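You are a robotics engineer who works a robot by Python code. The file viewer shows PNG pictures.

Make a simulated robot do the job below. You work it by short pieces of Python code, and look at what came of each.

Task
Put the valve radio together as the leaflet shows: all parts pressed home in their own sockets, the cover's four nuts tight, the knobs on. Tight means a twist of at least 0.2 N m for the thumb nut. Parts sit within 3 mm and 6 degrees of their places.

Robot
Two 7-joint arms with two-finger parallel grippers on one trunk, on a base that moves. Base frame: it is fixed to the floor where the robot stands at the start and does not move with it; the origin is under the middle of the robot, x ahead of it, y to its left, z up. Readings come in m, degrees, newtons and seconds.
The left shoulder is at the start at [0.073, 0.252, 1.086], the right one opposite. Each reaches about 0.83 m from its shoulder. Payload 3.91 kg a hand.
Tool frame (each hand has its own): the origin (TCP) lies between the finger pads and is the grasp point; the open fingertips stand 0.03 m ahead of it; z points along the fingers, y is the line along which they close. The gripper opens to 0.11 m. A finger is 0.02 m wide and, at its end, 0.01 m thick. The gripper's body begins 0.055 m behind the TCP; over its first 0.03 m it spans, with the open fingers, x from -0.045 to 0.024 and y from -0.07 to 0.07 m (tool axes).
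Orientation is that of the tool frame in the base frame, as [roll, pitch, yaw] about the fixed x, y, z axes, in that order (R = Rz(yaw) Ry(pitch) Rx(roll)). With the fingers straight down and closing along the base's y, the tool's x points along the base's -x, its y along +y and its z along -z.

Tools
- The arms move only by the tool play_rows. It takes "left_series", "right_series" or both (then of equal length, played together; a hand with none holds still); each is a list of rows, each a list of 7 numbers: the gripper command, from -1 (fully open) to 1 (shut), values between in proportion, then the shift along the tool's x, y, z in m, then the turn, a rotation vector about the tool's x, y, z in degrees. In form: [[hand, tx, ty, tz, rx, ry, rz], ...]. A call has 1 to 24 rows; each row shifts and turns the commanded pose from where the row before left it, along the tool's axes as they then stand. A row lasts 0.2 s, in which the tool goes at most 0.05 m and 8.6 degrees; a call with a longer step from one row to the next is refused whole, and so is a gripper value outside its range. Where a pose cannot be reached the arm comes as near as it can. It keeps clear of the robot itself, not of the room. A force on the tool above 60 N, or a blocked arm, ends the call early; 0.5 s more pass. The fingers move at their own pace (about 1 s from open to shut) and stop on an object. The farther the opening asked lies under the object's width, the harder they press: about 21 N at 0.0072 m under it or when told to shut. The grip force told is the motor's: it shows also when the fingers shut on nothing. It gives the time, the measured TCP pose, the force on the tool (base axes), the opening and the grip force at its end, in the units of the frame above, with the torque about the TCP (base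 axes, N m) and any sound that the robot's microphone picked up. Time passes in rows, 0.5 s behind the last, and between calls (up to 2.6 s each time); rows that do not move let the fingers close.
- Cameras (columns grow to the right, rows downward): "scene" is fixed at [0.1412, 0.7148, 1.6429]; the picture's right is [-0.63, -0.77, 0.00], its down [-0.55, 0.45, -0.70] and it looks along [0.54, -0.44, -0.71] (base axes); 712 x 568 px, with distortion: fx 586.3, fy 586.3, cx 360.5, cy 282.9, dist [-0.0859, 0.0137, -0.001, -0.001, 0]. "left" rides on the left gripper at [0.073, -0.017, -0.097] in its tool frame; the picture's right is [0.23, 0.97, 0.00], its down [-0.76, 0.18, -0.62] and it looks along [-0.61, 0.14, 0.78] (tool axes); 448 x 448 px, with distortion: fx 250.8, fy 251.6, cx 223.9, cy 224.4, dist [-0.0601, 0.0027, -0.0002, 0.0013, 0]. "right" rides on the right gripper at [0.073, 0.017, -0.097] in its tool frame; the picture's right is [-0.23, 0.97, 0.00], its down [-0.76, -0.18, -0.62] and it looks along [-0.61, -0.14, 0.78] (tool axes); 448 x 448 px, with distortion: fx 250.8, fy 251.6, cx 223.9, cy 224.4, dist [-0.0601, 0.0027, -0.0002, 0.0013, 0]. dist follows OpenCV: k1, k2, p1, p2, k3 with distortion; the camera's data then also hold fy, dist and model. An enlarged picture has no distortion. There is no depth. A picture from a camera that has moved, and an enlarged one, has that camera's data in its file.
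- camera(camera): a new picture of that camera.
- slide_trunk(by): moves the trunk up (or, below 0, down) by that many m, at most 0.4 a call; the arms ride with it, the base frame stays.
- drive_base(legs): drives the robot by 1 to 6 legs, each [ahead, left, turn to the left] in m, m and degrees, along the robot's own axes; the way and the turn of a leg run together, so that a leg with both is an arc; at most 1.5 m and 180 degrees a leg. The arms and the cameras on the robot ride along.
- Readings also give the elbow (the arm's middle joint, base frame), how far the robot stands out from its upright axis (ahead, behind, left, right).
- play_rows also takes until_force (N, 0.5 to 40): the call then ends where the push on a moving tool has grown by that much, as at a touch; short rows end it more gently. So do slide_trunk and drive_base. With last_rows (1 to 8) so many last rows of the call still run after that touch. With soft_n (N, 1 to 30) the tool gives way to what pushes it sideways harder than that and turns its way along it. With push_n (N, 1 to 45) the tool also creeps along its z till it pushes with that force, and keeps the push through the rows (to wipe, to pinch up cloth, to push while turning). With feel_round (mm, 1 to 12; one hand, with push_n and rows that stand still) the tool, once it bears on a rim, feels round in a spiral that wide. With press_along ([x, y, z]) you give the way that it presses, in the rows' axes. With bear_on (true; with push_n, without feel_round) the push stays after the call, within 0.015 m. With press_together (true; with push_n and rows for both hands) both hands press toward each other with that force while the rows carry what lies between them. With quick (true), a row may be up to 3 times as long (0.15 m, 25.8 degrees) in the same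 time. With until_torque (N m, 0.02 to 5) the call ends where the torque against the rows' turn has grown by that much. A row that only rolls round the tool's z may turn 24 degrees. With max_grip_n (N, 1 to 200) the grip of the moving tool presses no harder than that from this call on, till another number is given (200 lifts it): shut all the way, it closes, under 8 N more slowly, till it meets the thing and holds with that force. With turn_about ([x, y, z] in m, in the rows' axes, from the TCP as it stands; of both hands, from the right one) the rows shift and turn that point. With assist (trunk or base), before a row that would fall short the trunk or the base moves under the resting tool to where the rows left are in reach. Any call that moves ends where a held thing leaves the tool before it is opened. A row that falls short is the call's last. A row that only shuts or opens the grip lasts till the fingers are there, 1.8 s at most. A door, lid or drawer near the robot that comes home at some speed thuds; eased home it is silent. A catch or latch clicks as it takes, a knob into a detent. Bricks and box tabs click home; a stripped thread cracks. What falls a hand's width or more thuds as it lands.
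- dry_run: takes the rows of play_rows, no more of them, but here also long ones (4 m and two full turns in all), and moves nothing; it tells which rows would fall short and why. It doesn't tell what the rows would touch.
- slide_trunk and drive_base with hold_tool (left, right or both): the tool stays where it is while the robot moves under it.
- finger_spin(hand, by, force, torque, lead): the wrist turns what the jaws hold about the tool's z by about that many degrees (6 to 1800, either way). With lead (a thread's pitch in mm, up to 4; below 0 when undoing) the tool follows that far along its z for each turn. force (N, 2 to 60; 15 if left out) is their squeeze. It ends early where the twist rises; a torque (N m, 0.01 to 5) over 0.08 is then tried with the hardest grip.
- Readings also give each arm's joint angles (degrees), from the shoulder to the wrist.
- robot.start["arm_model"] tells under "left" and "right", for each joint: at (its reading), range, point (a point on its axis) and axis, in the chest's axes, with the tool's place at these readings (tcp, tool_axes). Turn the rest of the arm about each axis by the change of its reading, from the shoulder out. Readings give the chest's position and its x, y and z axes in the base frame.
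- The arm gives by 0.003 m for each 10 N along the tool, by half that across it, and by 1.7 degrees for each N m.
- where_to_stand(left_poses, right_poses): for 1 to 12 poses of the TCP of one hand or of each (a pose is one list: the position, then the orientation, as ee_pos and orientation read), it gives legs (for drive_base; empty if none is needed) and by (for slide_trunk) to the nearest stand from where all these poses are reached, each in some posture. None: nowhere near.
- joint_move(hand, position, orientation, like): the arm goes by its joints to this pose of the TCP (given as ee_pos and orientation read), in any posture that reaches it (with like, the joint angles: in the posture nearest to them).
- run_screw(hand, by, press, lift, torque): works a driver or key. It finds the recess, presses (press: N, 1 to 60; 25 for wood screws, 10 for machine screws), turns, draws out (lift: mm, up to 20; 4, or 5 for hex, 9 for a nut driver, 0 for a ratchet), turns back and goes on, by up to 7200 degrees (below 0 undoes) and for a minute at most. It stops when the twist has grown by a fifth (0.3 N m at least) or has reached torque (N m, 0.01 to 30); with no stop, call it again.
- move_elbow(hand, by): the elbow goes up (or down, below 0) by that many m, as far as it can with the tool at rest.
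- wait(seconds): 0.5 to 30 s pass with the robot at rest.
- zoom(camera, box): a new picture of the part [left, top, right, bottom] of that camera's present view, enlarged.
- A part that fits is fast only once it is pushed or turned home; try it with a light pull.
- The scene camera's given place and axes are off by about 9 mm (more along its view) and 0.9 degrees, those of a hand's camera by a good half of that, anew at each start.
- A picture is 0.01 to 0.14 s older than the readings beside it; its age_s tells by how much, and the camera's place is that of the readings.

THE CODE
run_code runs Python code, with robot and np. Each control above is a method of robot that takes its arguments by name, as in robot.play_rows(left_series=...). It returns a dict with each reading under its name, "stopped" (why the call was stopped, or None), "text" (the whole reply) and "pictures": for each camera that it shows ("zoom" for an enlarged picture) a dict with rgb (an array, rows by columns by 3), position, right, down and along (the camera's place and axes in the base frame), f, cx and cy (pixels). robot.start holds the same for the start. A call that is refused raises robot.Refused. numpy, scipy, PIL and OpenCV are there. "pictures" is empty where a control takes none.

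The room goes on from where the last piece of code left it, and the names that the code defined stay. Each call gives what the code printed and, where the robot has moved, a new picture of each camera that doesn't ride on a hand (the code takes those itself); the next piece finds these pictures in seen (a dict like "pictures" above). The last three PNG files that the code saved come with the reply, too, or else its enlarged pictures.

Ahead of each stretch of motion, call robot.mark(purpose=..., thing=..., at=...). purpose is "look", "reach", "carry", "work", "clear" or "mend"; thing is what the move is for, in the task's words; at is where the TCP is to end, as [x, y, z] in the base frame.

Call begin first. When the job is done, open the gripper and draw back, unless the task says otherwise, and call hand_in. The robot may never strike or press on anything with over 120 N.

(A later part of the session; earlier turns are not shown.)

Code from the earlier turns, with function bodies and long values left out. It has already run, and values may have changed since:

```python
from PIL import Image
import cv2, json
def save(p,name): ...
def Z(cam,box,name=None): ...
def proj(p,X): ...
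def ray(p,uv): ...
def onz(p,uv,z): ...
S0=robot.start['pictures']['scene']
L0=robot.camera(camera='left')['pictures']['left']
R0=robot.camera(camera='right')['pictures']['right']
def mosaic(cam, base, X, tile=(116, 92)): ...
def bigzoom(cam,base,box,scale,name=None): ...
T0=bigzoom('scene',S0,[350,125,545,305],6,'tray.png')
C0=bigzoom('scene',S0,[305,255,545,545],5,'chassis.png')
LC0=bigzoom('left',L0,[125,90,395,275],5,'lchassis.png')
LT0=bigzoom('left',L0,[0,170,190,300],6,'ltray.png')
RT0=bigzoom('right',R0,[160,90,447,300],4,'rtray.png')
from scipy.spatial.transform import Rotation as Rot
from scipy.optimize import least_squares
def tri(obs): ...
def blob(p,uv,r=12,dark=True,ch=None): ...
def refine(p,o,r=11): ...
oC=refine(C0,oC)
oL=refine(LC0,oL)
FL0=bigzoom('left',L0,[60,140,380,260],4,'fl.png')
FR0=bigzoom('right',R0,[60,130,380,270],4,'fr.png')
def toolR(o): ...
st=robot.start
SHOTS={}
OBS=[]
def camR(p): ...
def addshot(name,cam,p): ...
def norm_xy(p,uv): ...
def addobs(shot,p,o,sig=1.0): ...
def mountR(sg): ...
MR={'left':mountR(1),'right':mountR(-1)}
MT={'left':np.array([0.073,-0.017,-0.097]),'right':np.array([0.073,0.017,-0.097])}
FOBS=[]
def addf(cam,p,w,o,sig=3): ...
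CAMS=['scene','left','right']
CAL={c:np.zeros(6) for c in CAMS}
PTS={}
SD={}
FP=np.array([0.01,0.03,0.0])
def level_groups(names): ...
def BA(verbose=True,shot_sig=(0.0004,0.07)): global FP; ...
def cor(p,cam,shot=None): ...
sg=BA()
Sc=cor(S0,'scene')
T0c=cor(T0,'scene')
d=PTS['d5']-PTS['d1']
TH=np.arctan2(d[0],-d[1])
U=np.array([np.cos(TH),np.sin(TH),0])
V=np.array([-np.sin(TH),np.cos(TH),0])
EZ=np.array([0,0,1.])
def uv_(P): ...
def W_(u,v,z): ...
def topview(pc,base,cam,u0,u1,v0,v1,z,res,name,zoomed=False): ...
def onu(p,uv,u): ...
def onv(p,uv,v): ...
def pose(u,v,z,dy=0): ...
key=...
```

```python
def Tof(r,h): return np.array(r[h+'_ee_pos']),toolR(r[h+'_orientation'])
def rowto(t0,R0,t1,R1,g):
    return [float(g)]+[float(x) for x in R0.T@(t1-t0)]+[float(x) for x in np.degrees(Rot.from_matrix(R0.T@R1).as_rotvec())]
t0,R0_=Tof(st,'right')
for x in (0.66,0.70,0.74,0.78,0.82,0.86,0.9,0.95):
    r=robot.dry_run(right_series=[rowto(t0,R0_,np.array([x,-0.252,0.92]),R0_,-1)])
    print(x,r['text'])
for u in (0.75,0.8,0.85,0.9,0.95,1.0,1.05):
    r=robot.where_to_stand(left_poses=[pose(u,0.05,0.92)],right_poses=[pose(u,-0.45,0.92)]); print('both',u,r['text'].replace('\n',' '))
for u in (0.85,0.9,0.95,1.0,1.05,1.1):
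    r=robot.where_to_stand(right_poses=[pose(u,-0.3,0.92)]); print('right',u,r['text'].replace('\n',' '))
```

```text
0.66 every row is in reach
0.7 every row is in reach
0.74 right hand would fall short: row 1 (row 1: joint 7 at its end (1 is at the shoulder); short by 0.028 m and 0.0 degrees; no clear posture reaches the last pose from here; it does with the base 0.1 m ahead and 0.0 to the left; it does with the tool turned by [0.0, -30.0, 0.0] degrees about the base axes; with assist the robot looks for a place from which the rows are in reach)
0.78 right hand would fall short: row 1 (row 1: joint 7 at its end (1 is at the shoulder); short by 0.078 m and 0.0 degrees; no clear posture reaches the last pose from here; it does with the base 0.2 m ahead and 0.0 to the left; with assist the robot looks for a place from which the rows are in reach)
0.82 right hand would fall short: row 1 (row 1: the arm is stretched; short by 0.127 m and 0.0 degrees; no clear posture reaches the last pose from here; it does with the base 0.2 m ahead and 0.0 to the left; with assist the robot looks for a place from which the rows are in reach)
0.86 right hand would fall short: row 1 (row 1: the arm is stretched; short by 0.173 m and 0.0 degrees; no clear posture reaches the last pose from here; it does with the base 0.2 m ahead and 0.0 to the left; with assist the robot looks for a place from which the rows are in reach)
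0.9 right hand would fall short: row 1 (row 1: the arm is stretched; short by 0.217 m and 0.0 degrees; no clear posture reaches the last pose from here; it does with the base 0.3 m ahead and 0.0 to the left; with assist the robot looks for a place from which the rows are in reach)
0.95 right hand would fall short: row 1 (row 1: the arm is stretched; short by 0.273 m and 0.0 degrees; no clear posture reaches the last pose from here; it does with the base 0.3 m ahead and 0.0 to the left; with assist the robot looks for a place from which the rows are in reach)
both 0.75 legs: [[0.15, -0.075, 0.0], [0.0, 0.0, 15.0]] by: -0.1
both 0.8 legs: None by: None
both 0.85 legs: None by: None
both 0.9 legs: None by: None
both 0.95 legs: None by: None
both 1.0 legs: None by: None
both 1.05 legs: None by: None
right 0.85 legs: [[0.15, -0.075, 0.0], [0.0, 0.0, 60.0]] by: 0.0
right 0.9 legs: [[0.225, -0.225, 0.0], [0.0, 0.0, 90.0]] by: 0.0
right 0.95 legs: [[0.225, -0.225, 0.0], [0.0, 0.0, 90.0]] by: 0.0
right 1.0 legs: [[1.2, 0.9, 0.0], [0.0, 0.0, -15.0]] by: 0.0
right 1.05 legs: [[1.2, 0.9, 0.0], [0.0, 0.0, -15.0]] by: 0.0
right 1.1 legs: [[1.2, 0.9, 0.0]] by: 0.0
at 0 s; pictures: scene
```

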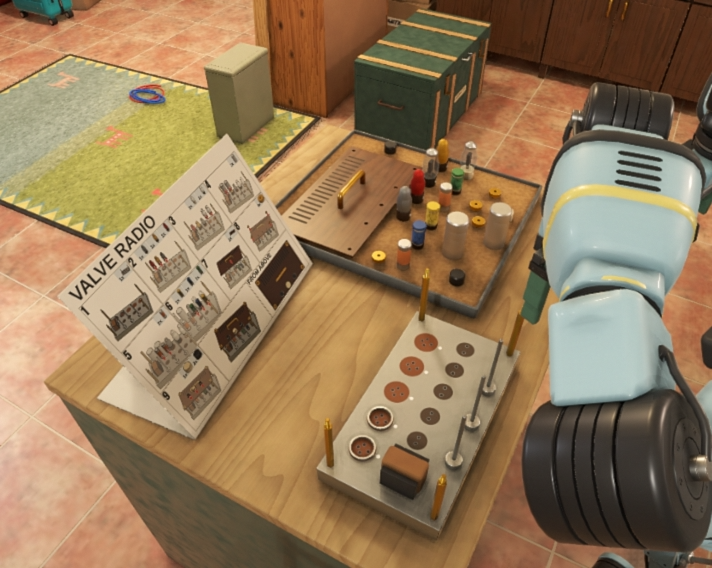

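```python
AM=st['arm_model']
def rotm(a,q):
    a=np.array(a)/np.linalg.norm(a); K=np.array([[0,-a[2],a[1]],[a[2],0,-a[0]],[-a[1],a[0],0]]); return np.eye(3)+np.sin(q)*K+(1-np.cos(q))*K@K
def fk(h,q):
    m=AM[h]; R=np.eye(3); t=np.zeros(3); pts=[]; axs=[]
    for i in range(7):
        p=np.array(m['point'][i]); pts.append(R@p+t); axs.append(R@np.array(m['axis'][i]))
        Ri=rotm(m['axis'][i],np.radians(q[i]-m['at'][i]))
        t=R@(p-Ri@p)+t; R=R@Ri
    return R@np.array(m['tcp'])+t, R@np.array(m['tool_axes']).T, np.array(pts), np.array(axs)
CH_t=np.array(st['chest position']); CH_R=np.array(st['chest axes']).T
p_,R_,pts,_=fk('right',AM['right']['at']); print(CH_t+CH_R@p_, CH_R@R_, CH_t+CH_R@pts[3])
def chest_at(x,y,hd,dz=0):
    Rz=rotm([0,0,1],np.radians(hd)); return np.array([x,y,dz])+Rz@CH_t, Rz@CH_R
def ik(h,ch,P,Rt,q0,iters=150,wq=None):
    ct,cR=ch; P=cR.T@(P-ct); Rt=cR.T@Rt; q=np.array(q0,float); rg=np.array(AM[h]['range'])
    mid=rg.mean(1); half=(rg[:,1]-rg[:,0])/2
    for it in range(iters):
        p,R,pts,axs=fk(h,q)
        e=np.r_[P-p,0.3*Rot.from_matrix(Rt@R.T).as_rotvec()]
        J=np.vstack([np.cross(axs,p-pts).T,0.3*axs.T])
        Ji=J.T@np.linalg.inv(J@J.T+1e-4*np.eye(6))
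        s=(q-mid)/half
        g=-np.sign(s)*np.abs(s)**7*0.15
        dq=Ji@e+(np.eye(7)-np.linalg.pinv(J)@J)@g*(it<iters-15)
        dq=np.degrees(dq); dq*=min(1,10/np.abs(dq).max())
        q=np.clip(q+dq,rg[:,0],rg[:,1])
    p,R,pts,axs=fk(h,q)
    err=np.linalg.norm(np.r_[P-p,0.3*Rot.from_matrix(Rt@R.T).as_rotvec()])
    return q,err,np.minimum(q-rg[:,0],rg[:,1]-q),ct+cR@pts[3]
def RD(dy=0): return rotm([0,0,1],TH+np.radians(dy))@np.diag([-1.,1,-1])
KEY={'canB':(0.59,-0.297,0.96),'red':(0.787,-0.352,0.94),'amber':(0.787,-0.487,0.94),'amberup':(0.787,-0.487,1.03),'knobB':(0.92,-0.496,0.897),'cover':(0.91,-0.285,0.92),'knobA':(0.618,-0.163,0.897),'mid':(0.65,-0.1,1.11),'v5':(0.604,0.014,0.96),'v1':(0.604,0.236,0.96),'v1up':(0.604,0.236,1.11),'BL':(0.631,0.279,1.03),'FL':(0.473,0.279,1.03),'FR':(0.473,-0.029,1.03),'c5':(0.54,0,0.95)}
def evalstand(u,v,hd,dz=0,dy=0,h='right',q0=None):
    P=W_(u,v,0); ch=chest_at(P[0],P[1],hd,dz); q=AM[h]['at'] if q0 is None else q0
    print('stand',u,v,hd,dz,P[:2],'shoulder',uv_(ch[0]+ch[1]@np.array(AM[h]['point'][1])))
    for k,p in KEY.items():
        q,err,mg,el=ik(h,ch,W_(*p),RD(dy),q,60)
        print('  %-8s'%k,q.round(0),'err %.4f'%err,'margin %.0f j%d'%(mg.min(),mg.argmin()+1),uv_(el).round(2))
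evalstand(0.105,-0.21,80)
evalstand(0.105,-0.21,80,0.08)
```

```text
[ 0.3589 -0.07    1.1261] [[-1.      0.001   0.0011]
 [ 0.001   1.      0.0014]
 [-0.0011  0.0014 -1.    ]] [ 0.3831 -0.3428  1.1732]
stand 0.105 -0.21 80 0 [ 0.1797 -0.1511] shoulder [ 0.3561 -0.2876  1.0861]
  canB     [ 103.  130.  -64.  144.  -74.   87. -105.] err 0.0200 margin 0 j4 [ 0.48 -0.59  1.16]
  red      [  91.  118.  -67.  105.  -78.   83. -135.] err 0.0000 margin 29 j2 [ 0.55 -0.55  1.16]
  amber    [ 101.  128.  -79.   95.  -78.   84. -156.] err 0.0000 margin 16 j7 [ 0.49 -0.58  1.15]
  amberup  [  94.  130.  -63.   91.  -73.   95. -158.] err 0.0000 margin 14 j7 [ 0.49 -0.58  1.19]
  knobB    [  98.  103.  -78.   52.  -80.   85. -172.] err 0.0079 margin 0 j7 [ 0.61 -0.5   1.11]
  cover    [  98.   91.  -63.   72.  -91.   94. -142.] err 0.0000 margin 21 j6 [ 0.65 -0.45  1.09]
  knobA    [ 91.  96. -62. 137. -89.  87. -81.] err 0.0000 margin 7 j4 [ 0.64 -0.47  1.1 ]
  mid      [154.  73. -89. 112. -67. 115. -79.] err 0.0065 margin 0 j6 [ 0.67 -0.37  1.15]
  v5       [134.  60. -95. 115. -81.  93. -69.] err 0.0000 margin 22 j6 [ 0.69 -0.28  1.13]
  v1       [131.  21. -98.  61. -79.  91. -84.] err 0.0000 margin 24 j6 [ 0.61 -0.07  1.14]
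  v1up     [ 146.   13. -103.   43.  -68.  103.  -93.] err 0.0000 margin 12 j6 [ 0.56 -0.06  1.22]
  BL       [ 134.   -2.  -99.   11.  -79.  101. -110.] err 0.0008 margin 9 j4 [0.5  0.01 1.16]
  FL       [139.   5. -98.  56. -71.  95. -73.] err 0.0000 margin 20 j6 [ 0.53 -0.02  1.19]
  FR       [143.  54. -86. 132. -66.  97. -43.] err 0.0000 margin 12 j4 [ 0.68 -0.25  1.17]
  c5       [132.  58. -93. 126. -81.  92. -56.] err 0.0000 margin 18 j4 [ 0.69 -0.27  1.13]
stand 0.105 -0.21 80 0.08 [ 0.1797 -0.1511] shoulder [ 0.3561 -0.2876  1.1661]
  canB     [  97.  128.  -81.  144.  -91.   73. -102.] err 0.0348 margin 0 j4 [ 0.5  -0.58  1.24]
  red      [  93.  115.  -81.  105.  -83.   71. -134.] err 0.0000 margin 32 j2 [ 0.56 -0.54  1.22]
  amber    [ 102.  126.  -92.   95.  -80.   72. -156.] err 0.0000 margin 16 j7 [ 0.51 -0.58  1.22]
  amberup  [ 101.  129.  -77.   95.  -78.   86. -156.] err 0.0000 margin 16 j7 [ 0.49 -0.58  1.23]
  knobB    [ 111.   99. -103.   50.  -74.   74. -172.] err 0.0176 margin 0 j7 [ 0.62 -0.49  1.16]
  cover    [ 106.   90.  -85.   71.  -87.   80. -143.] err 0.0000 margin 29 j7 [ 0.65 -0.45  1.16]
  knobA    [  97.   93.  -84.  135. -102.   77.  -80.] err 0.0000 margin 9 j4 [ 0.64 -0.46  1.16]
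  mid      [135.  79. -80. 120. -75. 109. -80.] err 0.0000 margin 6 j6 [ 0.67 -0.39  1.19]
  v5       [121.  61. -93. 116. -91.  87. -68.] err 0.0000 margin 28 j6 [ 0.69 -0.28  1.17]
  v1       [122.  22. -96.  62. -86.  86. -83.] err 0.0000 margin 29 j6 [ 0.61 -0.07  1.17]
  v1up     [ 138.   18. -100.   55.  -74.   96.  -87.] err 0.0000 margin 19 j6 [ 0.59 -0.07  1.26]
  BL       [ 128.    8.  -98.   32.  -80.   92. -100.] err 0.0000 margin 23 j6 [ 0.55 -0.02  1.2 ]
  FL       [131.   8. -98.  61. -78.  89. -70.] err 0.0000 margin 26 j6 [ 0.55 -0.02  1.22]
  FR       [134.  55. -93. 138. -79.  90. -41.] err 0.0000 margin 6 j4 [ 0.69 -0.25  1.21]
  c5       [122.  59. -96. 127. -93.  85. -55.] err 0.0000 margin 17 j4 [ 0.69 -0.27  1.17]
at 0 s; pictures: none, as the robot has not moved
```

```python
def standfor(us,vs,hd):
    a=np.radians(hd)-TH
    return us-(0.073*np.cos(a)+0.252*np.sin(a)), vs-(0.073*np.sin(a)-0.252*np.cos(a))
for hd in (62,75):
    u,v=standfor(0.325,-0.225,hd); evalstand(round(u,3),round(v,3),hd,0.08)
```

```text
stand 0.111 -0.074 62 0.08 [ 0.1312 -0.0239] shoulder [ 0.3259 -0.2254  1.1661]
  canB     [  94.  120.  -76.  140.  -89.   73. -120.] err 0.0000 margin 4 j4 [ 0.42 -0.54  1.24]
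  red      [  89.   99.  -70.   94.  -86.   79. -146.] err 0.0000 margin 26 j7 [ 0.52 -0.5   1.19]
  amber    [  95.  106.  -81.   79.  -80.   76. -169.] err 0.0000 margin 3 j7 [ 0.49 -0.52  1.2 ]
  amberup  [  91.  108.  -64.   79.  -81.   90. -169.] err 0.0000 margin 3 j7 [ 0.48 -0.52  1.22]
  knobB    [ 101.   67.  -64.   12.  -99.   83. -172.] err 0.1386 margin 0 j7 [ 0.63 -0.37  1.13]
  cover    [ 103.   71.  -74.   58.  -94.   86. -156.] err 0.0000 margin 16 j7 [ 0.62 -0.38  1.13]
  knobA    [  92.   88.  -77.  133. -102.   79.  -95.] err 0.0000 margin 11 j4 [ 0.56 -0.46  1.15]
  mid      [138.  73. -84. 120. -74. 106. -92.] err 0.0000 margin 9 j6 [ 0.61 -0.39  1.21]
  v5       [123.  55. -95. 121. -91.  86. -75.] err 0.0000 margin 23 j4 [ 0.65 -0.29  1.17]
  v1       [123.  16. -97.  77. -86.  84. -81.] err 0.0000 margin 31 j6 [ 0.62 -0.07  1.18]
  v1up     [140.  14. -97.  71. -72.  94. -85.] err 0.0000 margin 21 j6 [ 0.6  -0.07  1.27]
  BL       [131.   7. -99.  57. -78.  89. -92.] err 0.0000 margin 26 j6 [ 0.59 -0.03  1.22]
  FL       [133.   3. -97.  80. -77.  86. -65.] err 0.0000 margin 26 j2 [ 0.57 -0.01  1.23]
  FR       [134.  53. -91. 144. -77.  89. -49.] err 0.0071 margin 0 j4 [ 0.65 -0.28  1.22]
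  c5       [122.  54. -97. 133. -93.  85. -63.] err 0.0000 margin 11 j4 [ 0.65 -0.29  1.17]
stand 0.082 -0.126 75 0.08 [ 0.1253 -0.0831] shoulder [ 0.3254 -0.2252  1.1661]
  canB     [ 100.  132.  -84.  140.  -89.   73. -120.] err 0.0000 margin 4 j4 [ 0.42 -0.54  1.24]
  red      [  96.  112.  -82.   94.  -82.   74. -147.] err 0.0000 margin 25 j7 [ 0.52 -0.49  1.21]
  amber    [ 108.  118.  -93.   79.  -81.   77. -169.] err 0.0000 margin 3 j7 [ 0.49 -0.52  1.19]
  amberup  [ 101.  120.  -76.   79.  -80.   89. -169.] err 0.0000 margin 3 j7 [ 0.48 -0.52  1.22]
  knobB    [  90.   81.  -82.   14.  -69.   79. -172.] err 0.1354 margin 0 j7 [ 0.62 -0.37  1.13]
  cover    [  98.   84.  -75.   57.  -88.   82. -156.] err 0.0000 margin 16 j7 [ 0.62 -0.38  1.15]
  knobA    [  87.  101.  -77.  133. -100.   71.  -93.] err 0.0000 margin 11 j4 [ 0.57 -0.45  1.19]
  mid      [122.  84. -66. 120. -77. 112. -90.] err 0.0000 margin 3 j6 [ 0.62 -0.38  1.18]
  v5       [116.  68. -87. 121. -93.  90. -75.] err 0.0000 margin 23 j4 [ 0.65 -0.29  1.15]
  v1       [122.  29. -95.  77. -88.  86. -81.] err 0.0000 margin 29 j6 [ 0.62 -0.07  1.17]
  v1up     [140.  27. -99.  71. -74.  95. -84.] err 0.0000 margin 20 j6 [ 0.61 -0.07  1.26]
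  BL       [130.  20. -99.  57. -79.  90. -92.] err 0.0000 margin 25 j6 [ 0.59 -0.03  1.21]
  FL       [132.  16. -98.  80. -78.  87. -65.] err 0.0000 margin 28 j6 [ 0.58 -0.01  1.23]
  FR       [133.  65. -90. 144. -78.  92. -49.] err 0.0068 margin 0 j4 [ 0.65 -0.28  1.2 ]
  c5       [120.  67. -94. 133. -94.  87. -63.] err 0.0000 margin 11 j4 [ 0.65 -0.29  1.16]
at 0 s; pictures: none, as the robot has not moved
```

```python
robot.mark(purpose='reach',thing='red valve',at=[float(x) for x in W_(0.787,-0.352,0.94)])
r=robot.slide_trunk(by=0.08); print(r['text']); cur=r
L1=robot.camera(camera='left')['pictures']['left']; R1=robot.camera(camera='right')['pictures']['right']
save(L1,'l.png'); save(R1,'r.png')
```

```text
t: 1.5
left_ee_pos: [0.3542, 0.2498, 1.2687]
left_orientation: [-179.9, -0.2, -179.8]
left_wrist_force: [-0.1, -0.2, 0.6]
left_moment: [0.04, 0.02, -0.01]
left_gripper_width: 0.1102
left_finger_force: 0.0
left_joint angles: [13.2, 139.4, 42.7, 110.0, 143.8, -91.7, 45.0]
left_elbow: [0.126, 0.4522, 1.427]
right_ee_pos: [0.3604, -0.0707, 1.206]
right_orientation: [180.0, 0.1, 179.9]
right_wrist_force: [1.1, -0.6, 0.2]
right_moment: [0.0, 0.0, -0.03]
right_gripper_width: 0.11
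right_finger_force: 0.1
right_joint angles: [126.4, 20.7, -62.5, 109.1, -66.0, 115.0, -83.1]
right_elbow: [0.3637, -0.3426, 1.2524]
trunk travel left (down, up): [-0.43, 0.084]
robot x, y, heading: [-0.0006, -0.004, -0.1]
stands out: [0.44, 0.28, 0.533, 0.414]
chest position: [0.0378, 0.0015, 1.1762]
chest axes: [[0.9168, 0.0, -0.3992], [0.0, 1.0, -0.0001], [0.3992, 0.0001, 0.9168]]
at 2 s; pictures: scene, l.png, r.png
```

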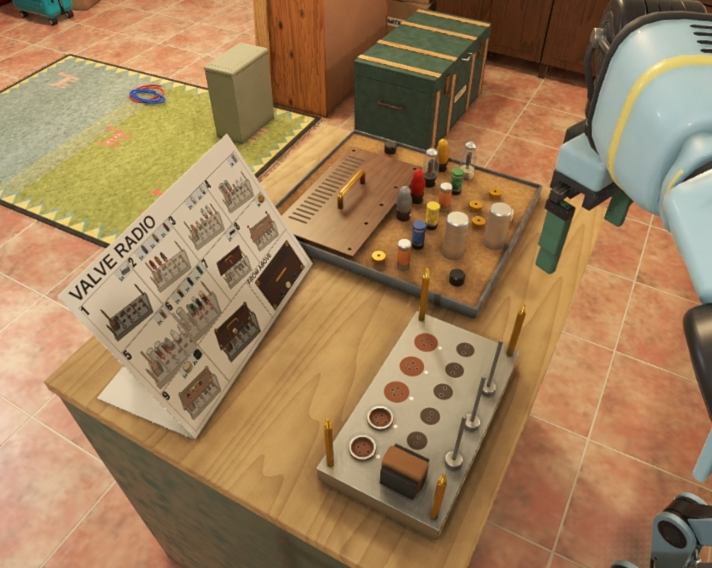

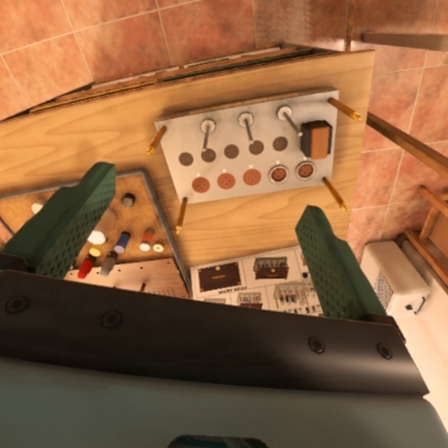

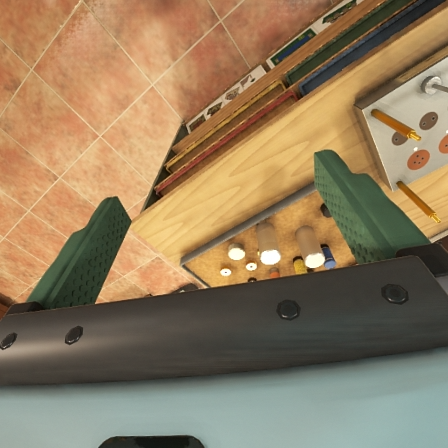

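```python
def zoomat(cam,base,X,half=None,shot=None,name=None):
    hh,ww=base['rgb'].shape[:2]
    uv=proj(cor(base,cam,shot),X)[0]; hw=half or ww/12+0.5; hv=hw*hh/ww
    l=int(round(min(max(uv[0]-hw,0),ww-2*hw))); t=int(round(min(max(uv[1]-hv,0),hh-2*hv)))
    return Z(cam,[l,t,int(l+2*hw),int(t+2*hv)],name)
def findspot(p,pc,X,rad,dark,search=0.0035):
    # rectify the neighbourhood of X on its level plane and find a disc of that radius
    res=0.0001; n=int((search+rad*2.2)/res)
    a=np.arange(-n,n+1)*res
    G=X+a[:,None,None]*U+a[None,:,None]*V
    q=proj(pc,G.reshape(-1,3)).reshape(2*n+1,2*n+1,2).astype(np.float32)
    hh,ww=p['rgb'].shape[:2]
    c=q[n,n]
    if not(8<c[0]<ww-8 and 8<c[1]<hh-8): return None,0
    g=cv2.remap(p['rgb'].astype(np.float32).mean(2),q[...,0],q[...,1],cv2.INTER_CUBIC,borderMode=cv2.BORDER_REPLICATE)
    m=int(rad*1.9/res); b=np.arange(-m,m+1)*res; rr=np.hypot(*np.meshgrid(b,b))
    if dark: T=np.where(rr<rad*0.82,-1.0,np.where(rr<rad*1.12,0.8,0.0))
    else: T=(rr<rad)*1.0
    T=cv2.GaussianBlur(T.astype(np.float32),(0,0),2.5)
    M=cv2.matchTemplate(g,T,cv2.TM_CCOEFF_NORMED)
    _,mx,_,(j,i)=cv2.minMaxLoc(M)
    if not(0<i<M.shape[0]-1 and 0<j<M.shape[1]-1): return None,0
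    di=0.5*(M[i-1,j]-M[i+1,j])/(M[i-1,j]-2*M[i,j]+M[i+1,j]); dj=0.5*(M[i,j-1]-M[i,j+1])/(M[i,j-1]-2*M[i,j]+M[i,j+1])
    Xf=X+(i+di+m-n)*res*U+(j+dj+m-n)*res*V
    return proj(pc,Xf)[0],mx
GROUPS=[['d%d'%i]+['v%d%s'%(i,s) for s in 'fblr'] for i in range(1,6)]+[['c%dl'%i,'c%dr'%i] for i in range(1,6)]
def autoobs(shot,cam,base,groups=None,thr=0.8,search=0.0035,add=True,verbose=True):
    if add: addshot(shot,cam,base)
    got=[];D=[]
    for g in (groups or GROUPS):
        Xc=np.mean([PTS[k] for k in g],0); bc=cor(base,cam)
        if (Xc-bc['position'])@bc['along']<0.05: continue
        uv=proj(bc,Xc)[0]; hh,ww=base['rgb'].shape[:2]
        if not(-10<uv[0]<ww+10 and -10<uv[1]<hh+10): continue
        sp=np.abs(proj(bc,[PTS[k] for k in g])-uv).max()
        p=zoomat(cam,base,Xc,max(ww/12+0.5,sp*1.3+10)); pc=cor(p,cam)
        for k in g:
            uv,sc=findspot(p,pc,PTS[k],0.0026 if k[0]=='d' else 0.0022,k[0]!='d',search)
            if uv is not None and sc>thr:
                if add: addobs(shot,p,{k:uv},0.7)
                got.append(k); D.append(uv_(onz(pc,uv,PTS[k][2])[0]-PTS[k])[:2]*1000)
    if verbose and D: print(shot,len(got),got,'offset mm',np.median(D,0).round(2),'spread',np.std(D,0).round(2))
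    return got,np.array(D)
autoobs('L1','left',L1); autoobs('R1','right',R1)
# redo the scene's spots with the same finder
n0=len(OBS); OBS[:]=[o for o in OBS if not(o[0]=='S0' and o[1][0] in 'dvc')]
S1=robot.camera(camera='scene')['pictures']['scene']
autoobs('S0','scene',S1)
sg=BA(); print(PTS['d3'],sg['d3'])
print(onz(cor(L1,'left'),[[350,48],[368,116],[365,38]],0))
Z('left',[300,0,448,260],'z.png')
RT1=bigzoom('right',R1,[170,70,447,300],5,'rtray.png')
LT1=bigzoom('left',L1,[20,80,380,310],4,'ltray.png')
```

```text
L1 9 ['d2', 'v2l', 'd3', 'v3f', 'v3b', 'v3l', 'v3r', 'd4', 'd5'] offset mm [ 4.01 -1.02] spread [0.21 0.37]
R1 1 ['d5'] offset mm [3.24 0.48] spread [0. 0.]
S0 3 ['d3', 'd4', 'd5'] offset mm [-0.1  -0.07] spread [0.05 0.04]
scene [-2.   1.4 -7.2] [-0.01 -0.74 -1.03] +- [3.2 2.7 4.4] [0.17 0.22 0.19]
left [ 5.3 -5.   0.7] [ 0.17  0.47 -0.4 ] +- [0.6 0.8 2.2] [0.18 0.2  0.15]
right [ 6.9 -0.8  5.8] [ 0.06 -0.52  0.26] +- [0.6 0.9 2.1] [0.23 0.2  0.15]
fp [0.0095 0.0297 0.0003] rms 0.49 finger res [ 0.  -0.2 -0.1  0.5  0.1  0.2 -0.  -0.6  0.1 -0.2  0.2  0.3  0.1  0.  -0.1 -0.2]
worst [('L0', 'bFR', np.float64(2.2)), ('R0', 'bFR', np.float64(1.6)), ('S0', 'TcanA', np.float64(1.2)), ('R0', 'kBR', np.float64(1.1)), ('L0', 'TcanA', np.float64(1.1)), ('L1', 'd5', np.float64(1.0))]
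shots {'L0': [0.27, 0.04, 0.27, -0.0, -0.15, 0.03], 'R0': [0.21, -0.02, 0.15, 0.02, -0.07, -0.05], 'L1': [-0.27, 0.03, -0.28, 0.01, 0.15, -0.02], 'R1': [-0.2, -0.06, -0.15, -0.04, 0.07, 0.02]}
[0.4835 0.3457 0.8778] [0.0022 0.0016 0.0035]
[[0.1831 0.8098 0.    ]
 [0.4315 1.0596 0.    ]
 [0.1285 0.857  0.    ]]
at 2 s; pictures: z.png, rtray.png, ltray.png
```

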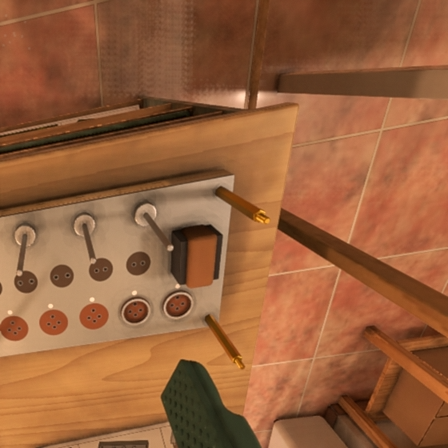

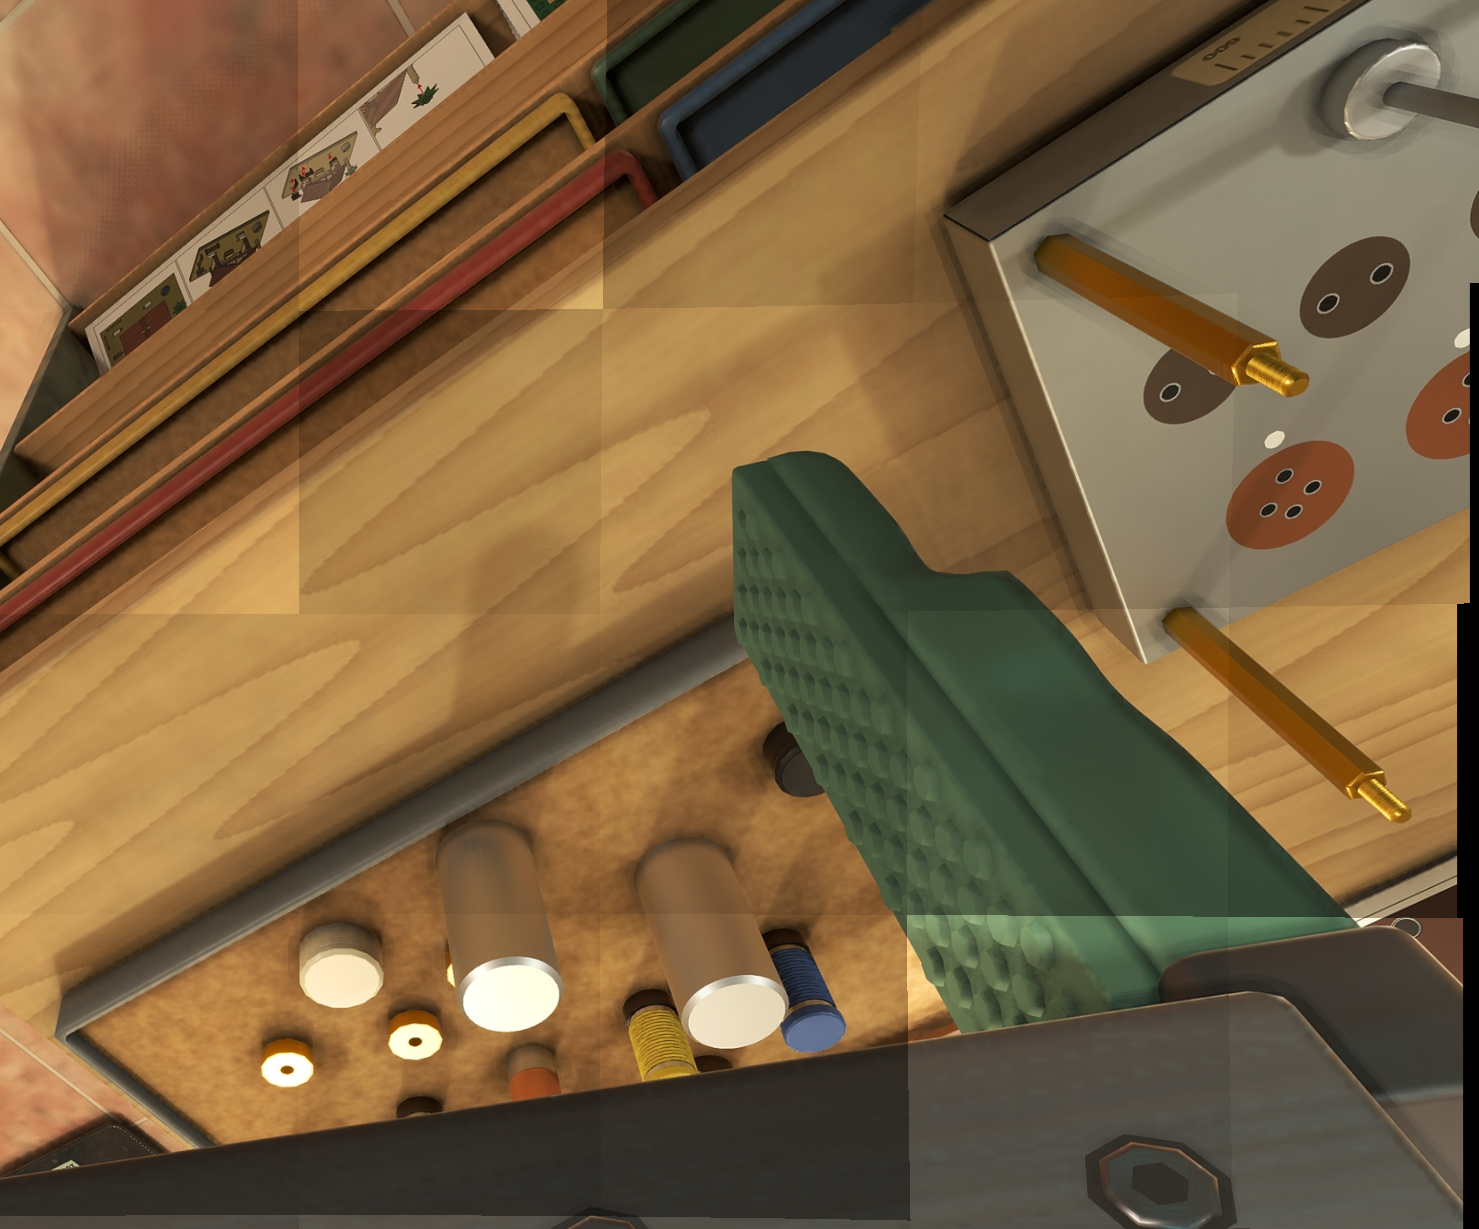

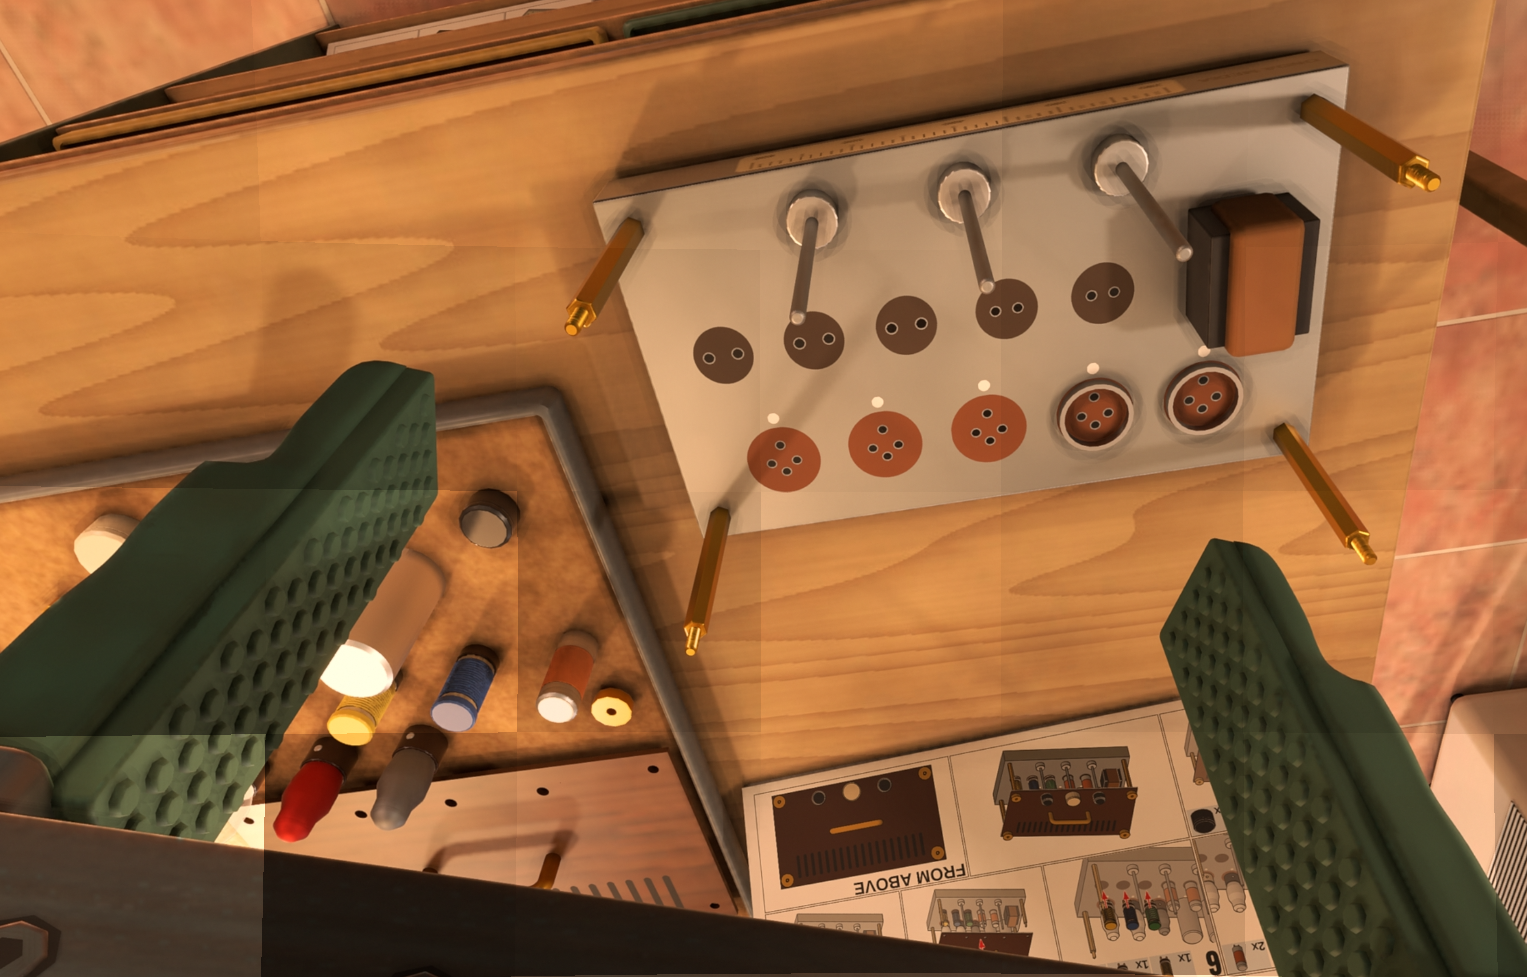

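```python
def rect(p,pc,X,half,res=0.0001):
    n=int(half/res); a=np.arange(-n,n+1)*res
    G=X-a[:,None,None]*U-a[None,:,None]*V
    q=proj(pc,G.reshape(-1,3)).reshape(2*n+1,2*n+1,2).astype(np.float32)
    return cv2.remap(p['rgb'],q[...,0],q[...,1],cv2.INTER_CUBIC)
Lc=cor(LC0,'left','L0')
for k in ('v3f','c3l'):
    g=rect(LC0,Lc,PTS[k],0.004).astype(float).mean(2); b=np.arange(-40,41)*0.1; rr=np.hypot(*np.meshgrid(b,b))
    print(k,[(round(x,1),int(g[(rr>=x)&(rr<x+0.2)].mean())) for x in np.arange(0,3.4,0.2)])
for h,p,rd in (('left',L0,st),('right',R0,st),('left',L1,cur),('right',R1,cur)):
    t,R=Tof(rd,h); Rt=camR(p)@MR[h].T
    print(h,(R.T@(p['position']-t)-MT[h])*1000,np.degrees(Rot.from_matrix(R.T@Rt).as_rotvec()), 'tool from cam',p['position']-Rt@MT[h],Rot.from_matrix(Rt).as_euler('xyz',degrees=True))
a=robot.camera(camera='left')['pictures']['left']; print(a['position']-L1['position'],a['along']-L1['along'])
```

```text
v3f [(np.float64(0.0), 22), (np.float64(0.2), 23), (np.float64(0.4), 23), (np.float64(0.6), 24), (np.float64(0.8), 24), (np.float64(1.0), 23), (np.float64(1.2), 21), (np.float64(1.4), 22), (np.float64(1.6), 30), (np.float64(1.8), 53), (np.float64(2.0), 86), (np.float64(2.2), 117), (np.float64(2.4), 133), (np.float64(2.6), 129), (np.float64(2.8), 112), (np.float64(3.0), 96), (np.float64(3.2), 87)]
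c3l [(np.float64(0.0), 22), (np.float64(0.2), 23), (np.float64(0.4), 23), (np.float64(0.6), 23), (np.float64(0.8), 23), (np.float64(1.0), 23), (np.float64(1.2), 23), (np.float64(1.4), 23), (np.float64(1.6), 21), (np.float64(1.8), 21), (np.float64(2.0), 32), (np.float64(2.2), 59), (np.float64(2.4), 99), (np.float64(2.6), 132), (np.float64(2.8), 141), (np.float64(3.0), 124), (np.float64(3.2), 95)]
left [-0.8355 -0.9065  1.1425] [0.1211 0.0724 0.0469] tool from cam [0.3535 0.2489 1.1897] [-179.9789    0.0275 -179.9469]
right [-0.2787 -0.1861  0.2748] [ 0.0987 -0.0212 -0.1621] tool from cam [ 0.3595 -0.069   1.1259] [179.9993   0.2213 179.9621]
left [ 0.2047 -0.9167 -0.9139] [-0.0308 -0.2215  0.0727] tool from cam [0.3544 0.2488 1.2699] [-179.9307    0.0216 -179.8724]
right [-0.3355  0.6729  1.573 ] [ 0.0108 -0.1227 -0.108 ] tool from cam [ 0.361  -0.0699  1.2046] [-179.9889    0.2227 -179.992 ]
[0. 0. 0.] [0. 0. 0.]
at 2 s; pictures: none, as the robot has not moved
```

```python
def findspot(p,pc,X,rad,dark,search=0.0035):
    res=0.0001; n=int((search+rad*2.0)/res)
    a=np.arange(-n,n+1)*res
    G=X+a[:,None,None]*U+a[None,:,None]*V
    q=proj(pc,G.reshape(-1,3)).reshape(2*n+1,2*n+1,2).astype(np.float32)
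    hh,ww=p['rgb'].shape[:2]; c=q[n,n]
    if not(10<c[0]<ww-10 and 10<c[1]<hh-10): return None,0
    g=cv2.remap(p['rgb'].astype(np.float32).mean(2),q[...,0],q[...,1],cv2.INTER_CUBIC,borderMode=cv2.BORDER_REPLICATE)
    m=int(rad*(1.35 if dark else 1.6)/res); b=np.arange(-m,m+1)*res; rr=np.hypot(*np.meshgrid(b,b))
    if dark: T=np.where(rr<rad,0.0,np.where(rr<rad+0.0007,1.2,0.55))
    else: T=(rr<rad)*1.0
    T=cv2.GaussianBlur(T.astype(np.float32),(0,0),3.0)
    M=cv2.matchTemplate(g,T,cv2.TM_CCOEFF_NORMED)
    _,mx,_,(j,i)=cv2.minMaxLoc(M)
    if not(0<i<M.shape[0]-1 and 0<j<M.shape[1]-1): return None,0
    di=0.5*(M[i-1,j]-M[i+1,j])/(M[i-1,j]-2*M[i,j]+M[i+1,j]); dj=0.5*(M[i,j-1]-M[i,j+1])/(M[i,j-1]-2*M[i,j]+M[i,j+1])
    Xf=X+(i+di+m-n)*res*U+(j+dj+m-n)*res*V
    return proj(pc,Xf)[0],mx
def spotrad(k): return 0.0026 if k[0]=='d' else (0.00235 if k[:2] in('c3','c4','c5') else 0.00205)
def autoobs(shot,cam,base,groups=None,thr=0.85,search=0.0035,add=True,verbose=True):
    if add: addshot(shot,cam,base); OBS[:]=[o for o in OBS if not(o[0]==shot and o[1][0] in 'dvc')]
    got=[];D=[]
    for g in (groups or GROUPS):
        Xc=np.mean([PTS[k] for k in g],0); bc=cor(base,cam)
        if (Xc-bc['position'])@bc['along']<0.05: continue
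        uv=proj(bc,Xc)[0]; hh,ww=base['rgb'].shape[:2]
        if not(-10<uv[0]<ww+10 and -10<uv[1]<hh+10): continue
        sp=np.abs(proj(bc,[PTS[k] for k in g])-uv).max()
        p=zoomat(cam,base,Xc,max(ww/12+0.5,sp*1.3+10)); pc=cor(p,cam)
        for k in g:
            uv,sc=findspot(p,pc,PTS[k],spotrad(k),k[0]!='d',search)
            if uv is not None and sc>thr:
                if add: addobs(shot,p,{k:uv},0.7)
                got.append(k); D.append(uv_(onz(pc,uv,PTS[k][2])[0]-PTS[k])[:2]*1000)
    if verbose and D: print(shot,len(got),'offset mm',np.median(D,0).round(2),'spread',np.std(D,0).round(2))
    return got,np.array(D)
autoobs('L1','left',L1); autoobs('R1','right',R1); autoobs('S0','scene',S1)
addobs('R1',RT1,{'pFR':(1297,383),'pBR':(1402,815),'kFR':(990,241),'kBR':(1146,662),'TcanA':(735,1016),'TcanB':(510,998),'Tblue':(814,1029),'Tnut2':(414,1041),'Tnut4':(287,1069),'Tcream':(341,981)},2)
addobs('L1',LT1,{'pFR':(574,328),'pBR':(690,651),'pBL':(1369,558),'pFL':(1433,183),'s1':(1184,253),'s2':(987,286),'s3':(797,317),'TknobA':(487,527),'TcapA':(557,709),'Tblue':(452,715),'Tnut1':(611,711),'HFL':(653,769),'Hs1':(542,791),'Hs2':(450,803),'Hs3':(361,814),'HFR':(249,820),'HBL':(714,906)},1.7)
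addobs('S0',T0,{'TcanB':(913,513),'Tnut2':(760,486),'Tnut3':(775,584),'Tnut4':(877,408),'HFR':(389,275),'HBR':(21,164),'Hs2':(188,491),'Hs3':(273,387),'TcapB':(581,377),'Tgreen':(650,290),'TknobB':(244,129),'Damber':(586,259),'Dgb':(516,351),'Dgt':(744,305)},2)
sg=BA(shot_sig=(0.0002,0.03)); print(uv_(PTS['d3']),sg['d3'])
```

```text
L1 33 offset mm [ 1.86 -0.63] spread [0.34 0.33]
R1 7 offset mm [1.7  0.15] spread [0.06 0.72]
S0 32 offset mm [ 0.02 -0.13] spread [0.54 0.62]
scene [ -5.7   0.6 -11.2] [-0.1  -0.69 -0.99] +- [2.5 1.9 2.9] [0.1  0.16 0.12]
left [ 5.3 -5.2  2.8] [ 0.15  0.47 -0.28] +- [0.4 0.8 2.2] [0.14 0.13 0.12]
right [ 7.1 -1.1  7.9] [ 0.02 -0.65  0.2 ] +- [0.4 0.8 2.2] [0.13 0.13 0.1 ]
fp [ 0.0093  0.0296 -0.0005] rms 0.56 finger res [-0.3  0.  -0.3  0.7 -0.1 -0.1 -0.2 -0.8  0.2 -0.3  0.3  0.1  0.4 -0.   0.2 -0.2]
worst [('L0', 'TcanA', np.float64(2.8)), ('L0', 'bFR', np.float64(2.3)), ('R0', 'bFR', np.float64(1.8)), ('L0', 'pFR', np.float64(1.7)), ('S0', 'TcanA', np.float64(1.5)), ('R1', 'Tblue', np.float64(1.4))]
shots {'L0': [0.06, 0.04, 0.33, -0.0, -0.14, 0.03], 'R0': [0.25, -0.06, 0.14, 0.01, -0.06, -0.04], 'L1': [-0.08, 0.05, -0.36, 0.01, 0.17, -0.03], 'R1': [-0.22, -0.04, -0.12, -0.02, 0.06, 0.03]}
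[0.5837 0.1256 0.8734] [0.0017 0.001  0.0028]
at 2 s; pictures: 276_zoom.png, 277_zoom.png, 278_zoom.png
```

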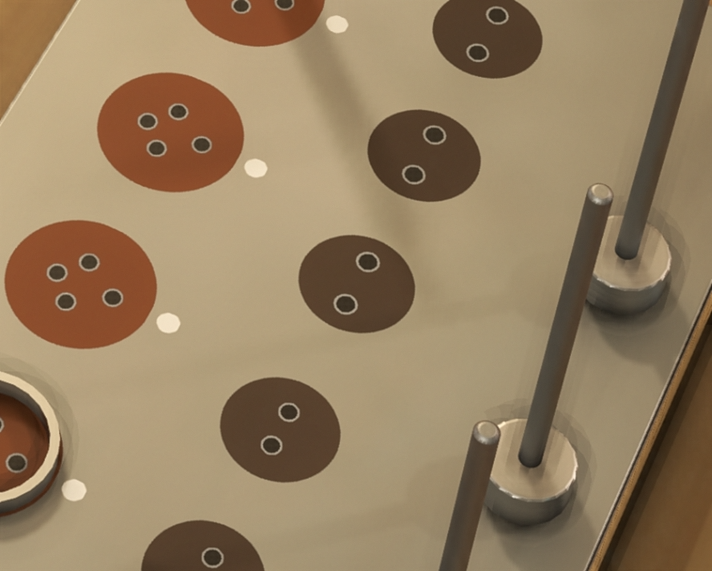

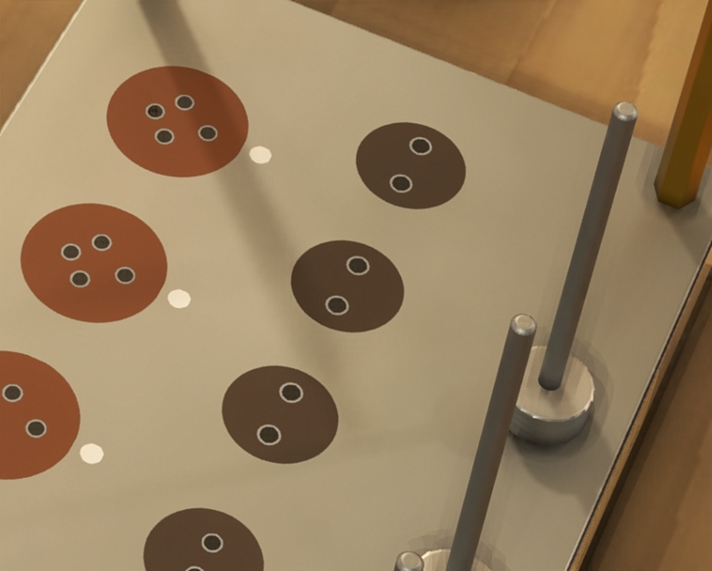

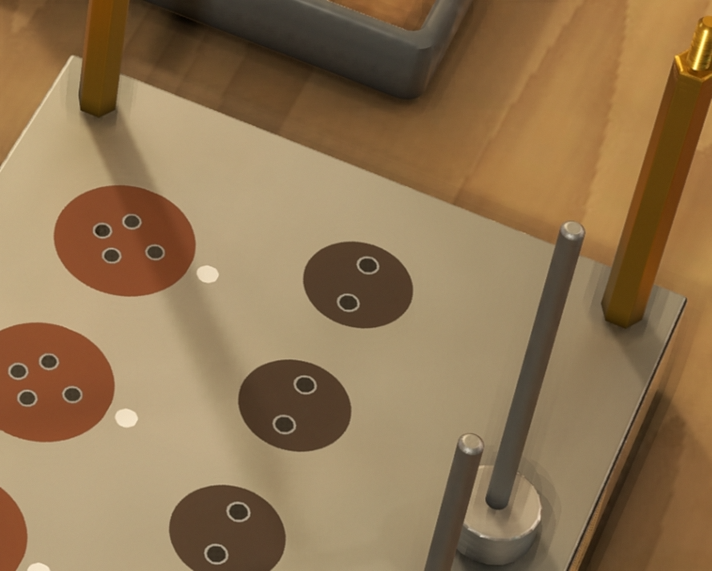

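```python
SHOTS['L0']['ee']=Tof(st,'left'); SHOTS['R0']['ee']=Tof(st,'right'); SHOTS['L1']['ee']=Tof(cur,'left'); SHOTS['R1']['ee']=Tof(cur,'right')
P=W_(0.098,-0.1025,0)[:2]-np.array([-0.0006,-0.004]); a=np.radians(70)
A=np.array([[np.sin(a),-(1-np.cos(a))],[1-np.cos(a),np.sin(a)]])/a
leg=np.linalg.solve(A,P); print(P,leg)
r=robot.drive_base(legs=[[float(leg[0]),float(leg[1]),70.0]]); print(r['text']); cur=r
L2=robot.camera(camera='left')['pictures']['left']; R2=robot.camera(camera='right')['pictures']['right']
save(L2,'l.png'); save(R2,'r.png')
```

```text
[ 0.1312 -0.0512] [ 0.0832 -0.1248]
t: 5.1
left_ee_pos: [0.0215, 0.3654, 1.2701]
left_orientation: [180.0, 0.0, -110.2]
left_wrist_force: [-1.1, 0.1, -0.5]
left_moment: [-0.01, 0.01, 0.0]
left_gripper_width: 0.1102
left_finger_force: 0.1
left_joint angles: [13.2, 139.4, 42.7, 110.0, 143.7, -91.7, 45.0]
left_elbow: [-0.2477, 0.2227, 1.43]
right_ee_pos: [0.3225, 0.2601, 1.2062]
right_orientation: [-180.0, 0.2, -110.4]
right_wrist_force: [-0.5, 0.8, 0.3]
right_moment: [-0.01, 0.01, 0.01]
right_gripper_width: 0.11
right_finger_force: 0.1
right_joint angles: [126.5, 20.6, -62.4, 109.2, -66.0, 115.0, -83.0]
right_elbow: [0.5814, 0.1671, 1.2545]
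trunk travel left (down, up): [-0.43, 0.085]
robot x, y, heading: [0.1285, -0.0488, 69.5]
stands out: [0.439, 0.28, 0.533, 0.414]
chest position: [0.1466, -0.0179, 1.1765]
chest axes: [[0.3191, 0.8598, -0.3987], [-0.9375, 0.348, 0.0001], [0.1389, 0.3737, 0.9171]]
at 5 s; pictures: scene, l.png, r.png
```

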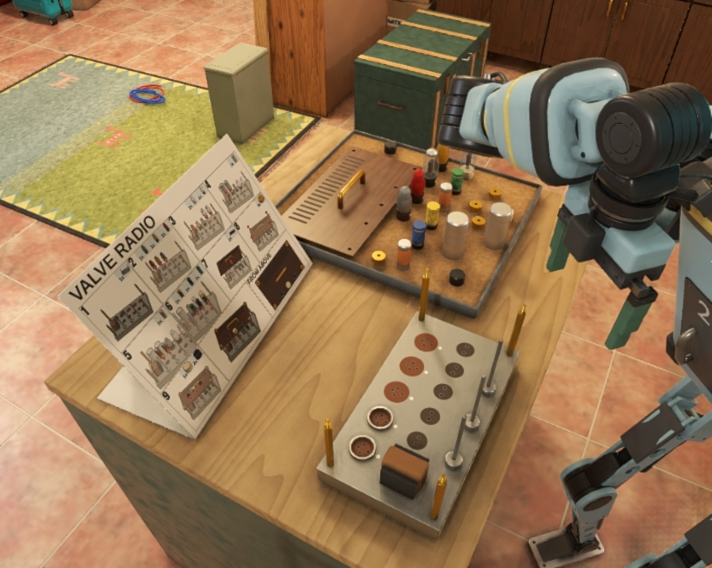

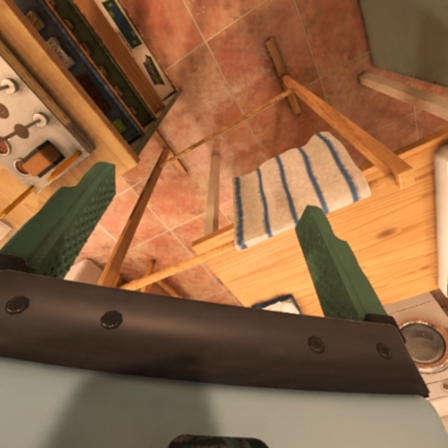

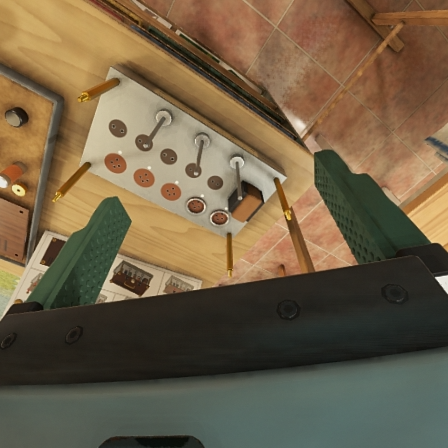

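```python
autoobs('R2','right',R2,search=0.005); SHOTS['R2']['ee']=Tof(cur,'right')
RC2=bigzoom('right',R2,[0,55,310,290],4.5,'rc.png')
pc=cor(RC2,'right')
for k in ['pFR','pBR','pFL','pBL','s1','s2','s3','TknobA','Tnut1','TcapA','HFL','HBL']:
    if k in PTS: print(k,proj(pc,PTS[k])[0].round(0))
```

```text
R2 24 offset mm [ 1.06 -0.07] spread [0.04 0.18]
pFR [431. 247.]
pBR [317. 717.]
pFL [1400.  803.]
pBL [1134. 1065.]
s1 [1177.  710.]
s2 [977. 598.]
s3 [747. 469.]
TknobA [102. 329.]
Tnut1 [139. 670.]
TcapA [ 44. 630.]
HFL [154. 771.]
at 5 s; pictures: rc.png
```

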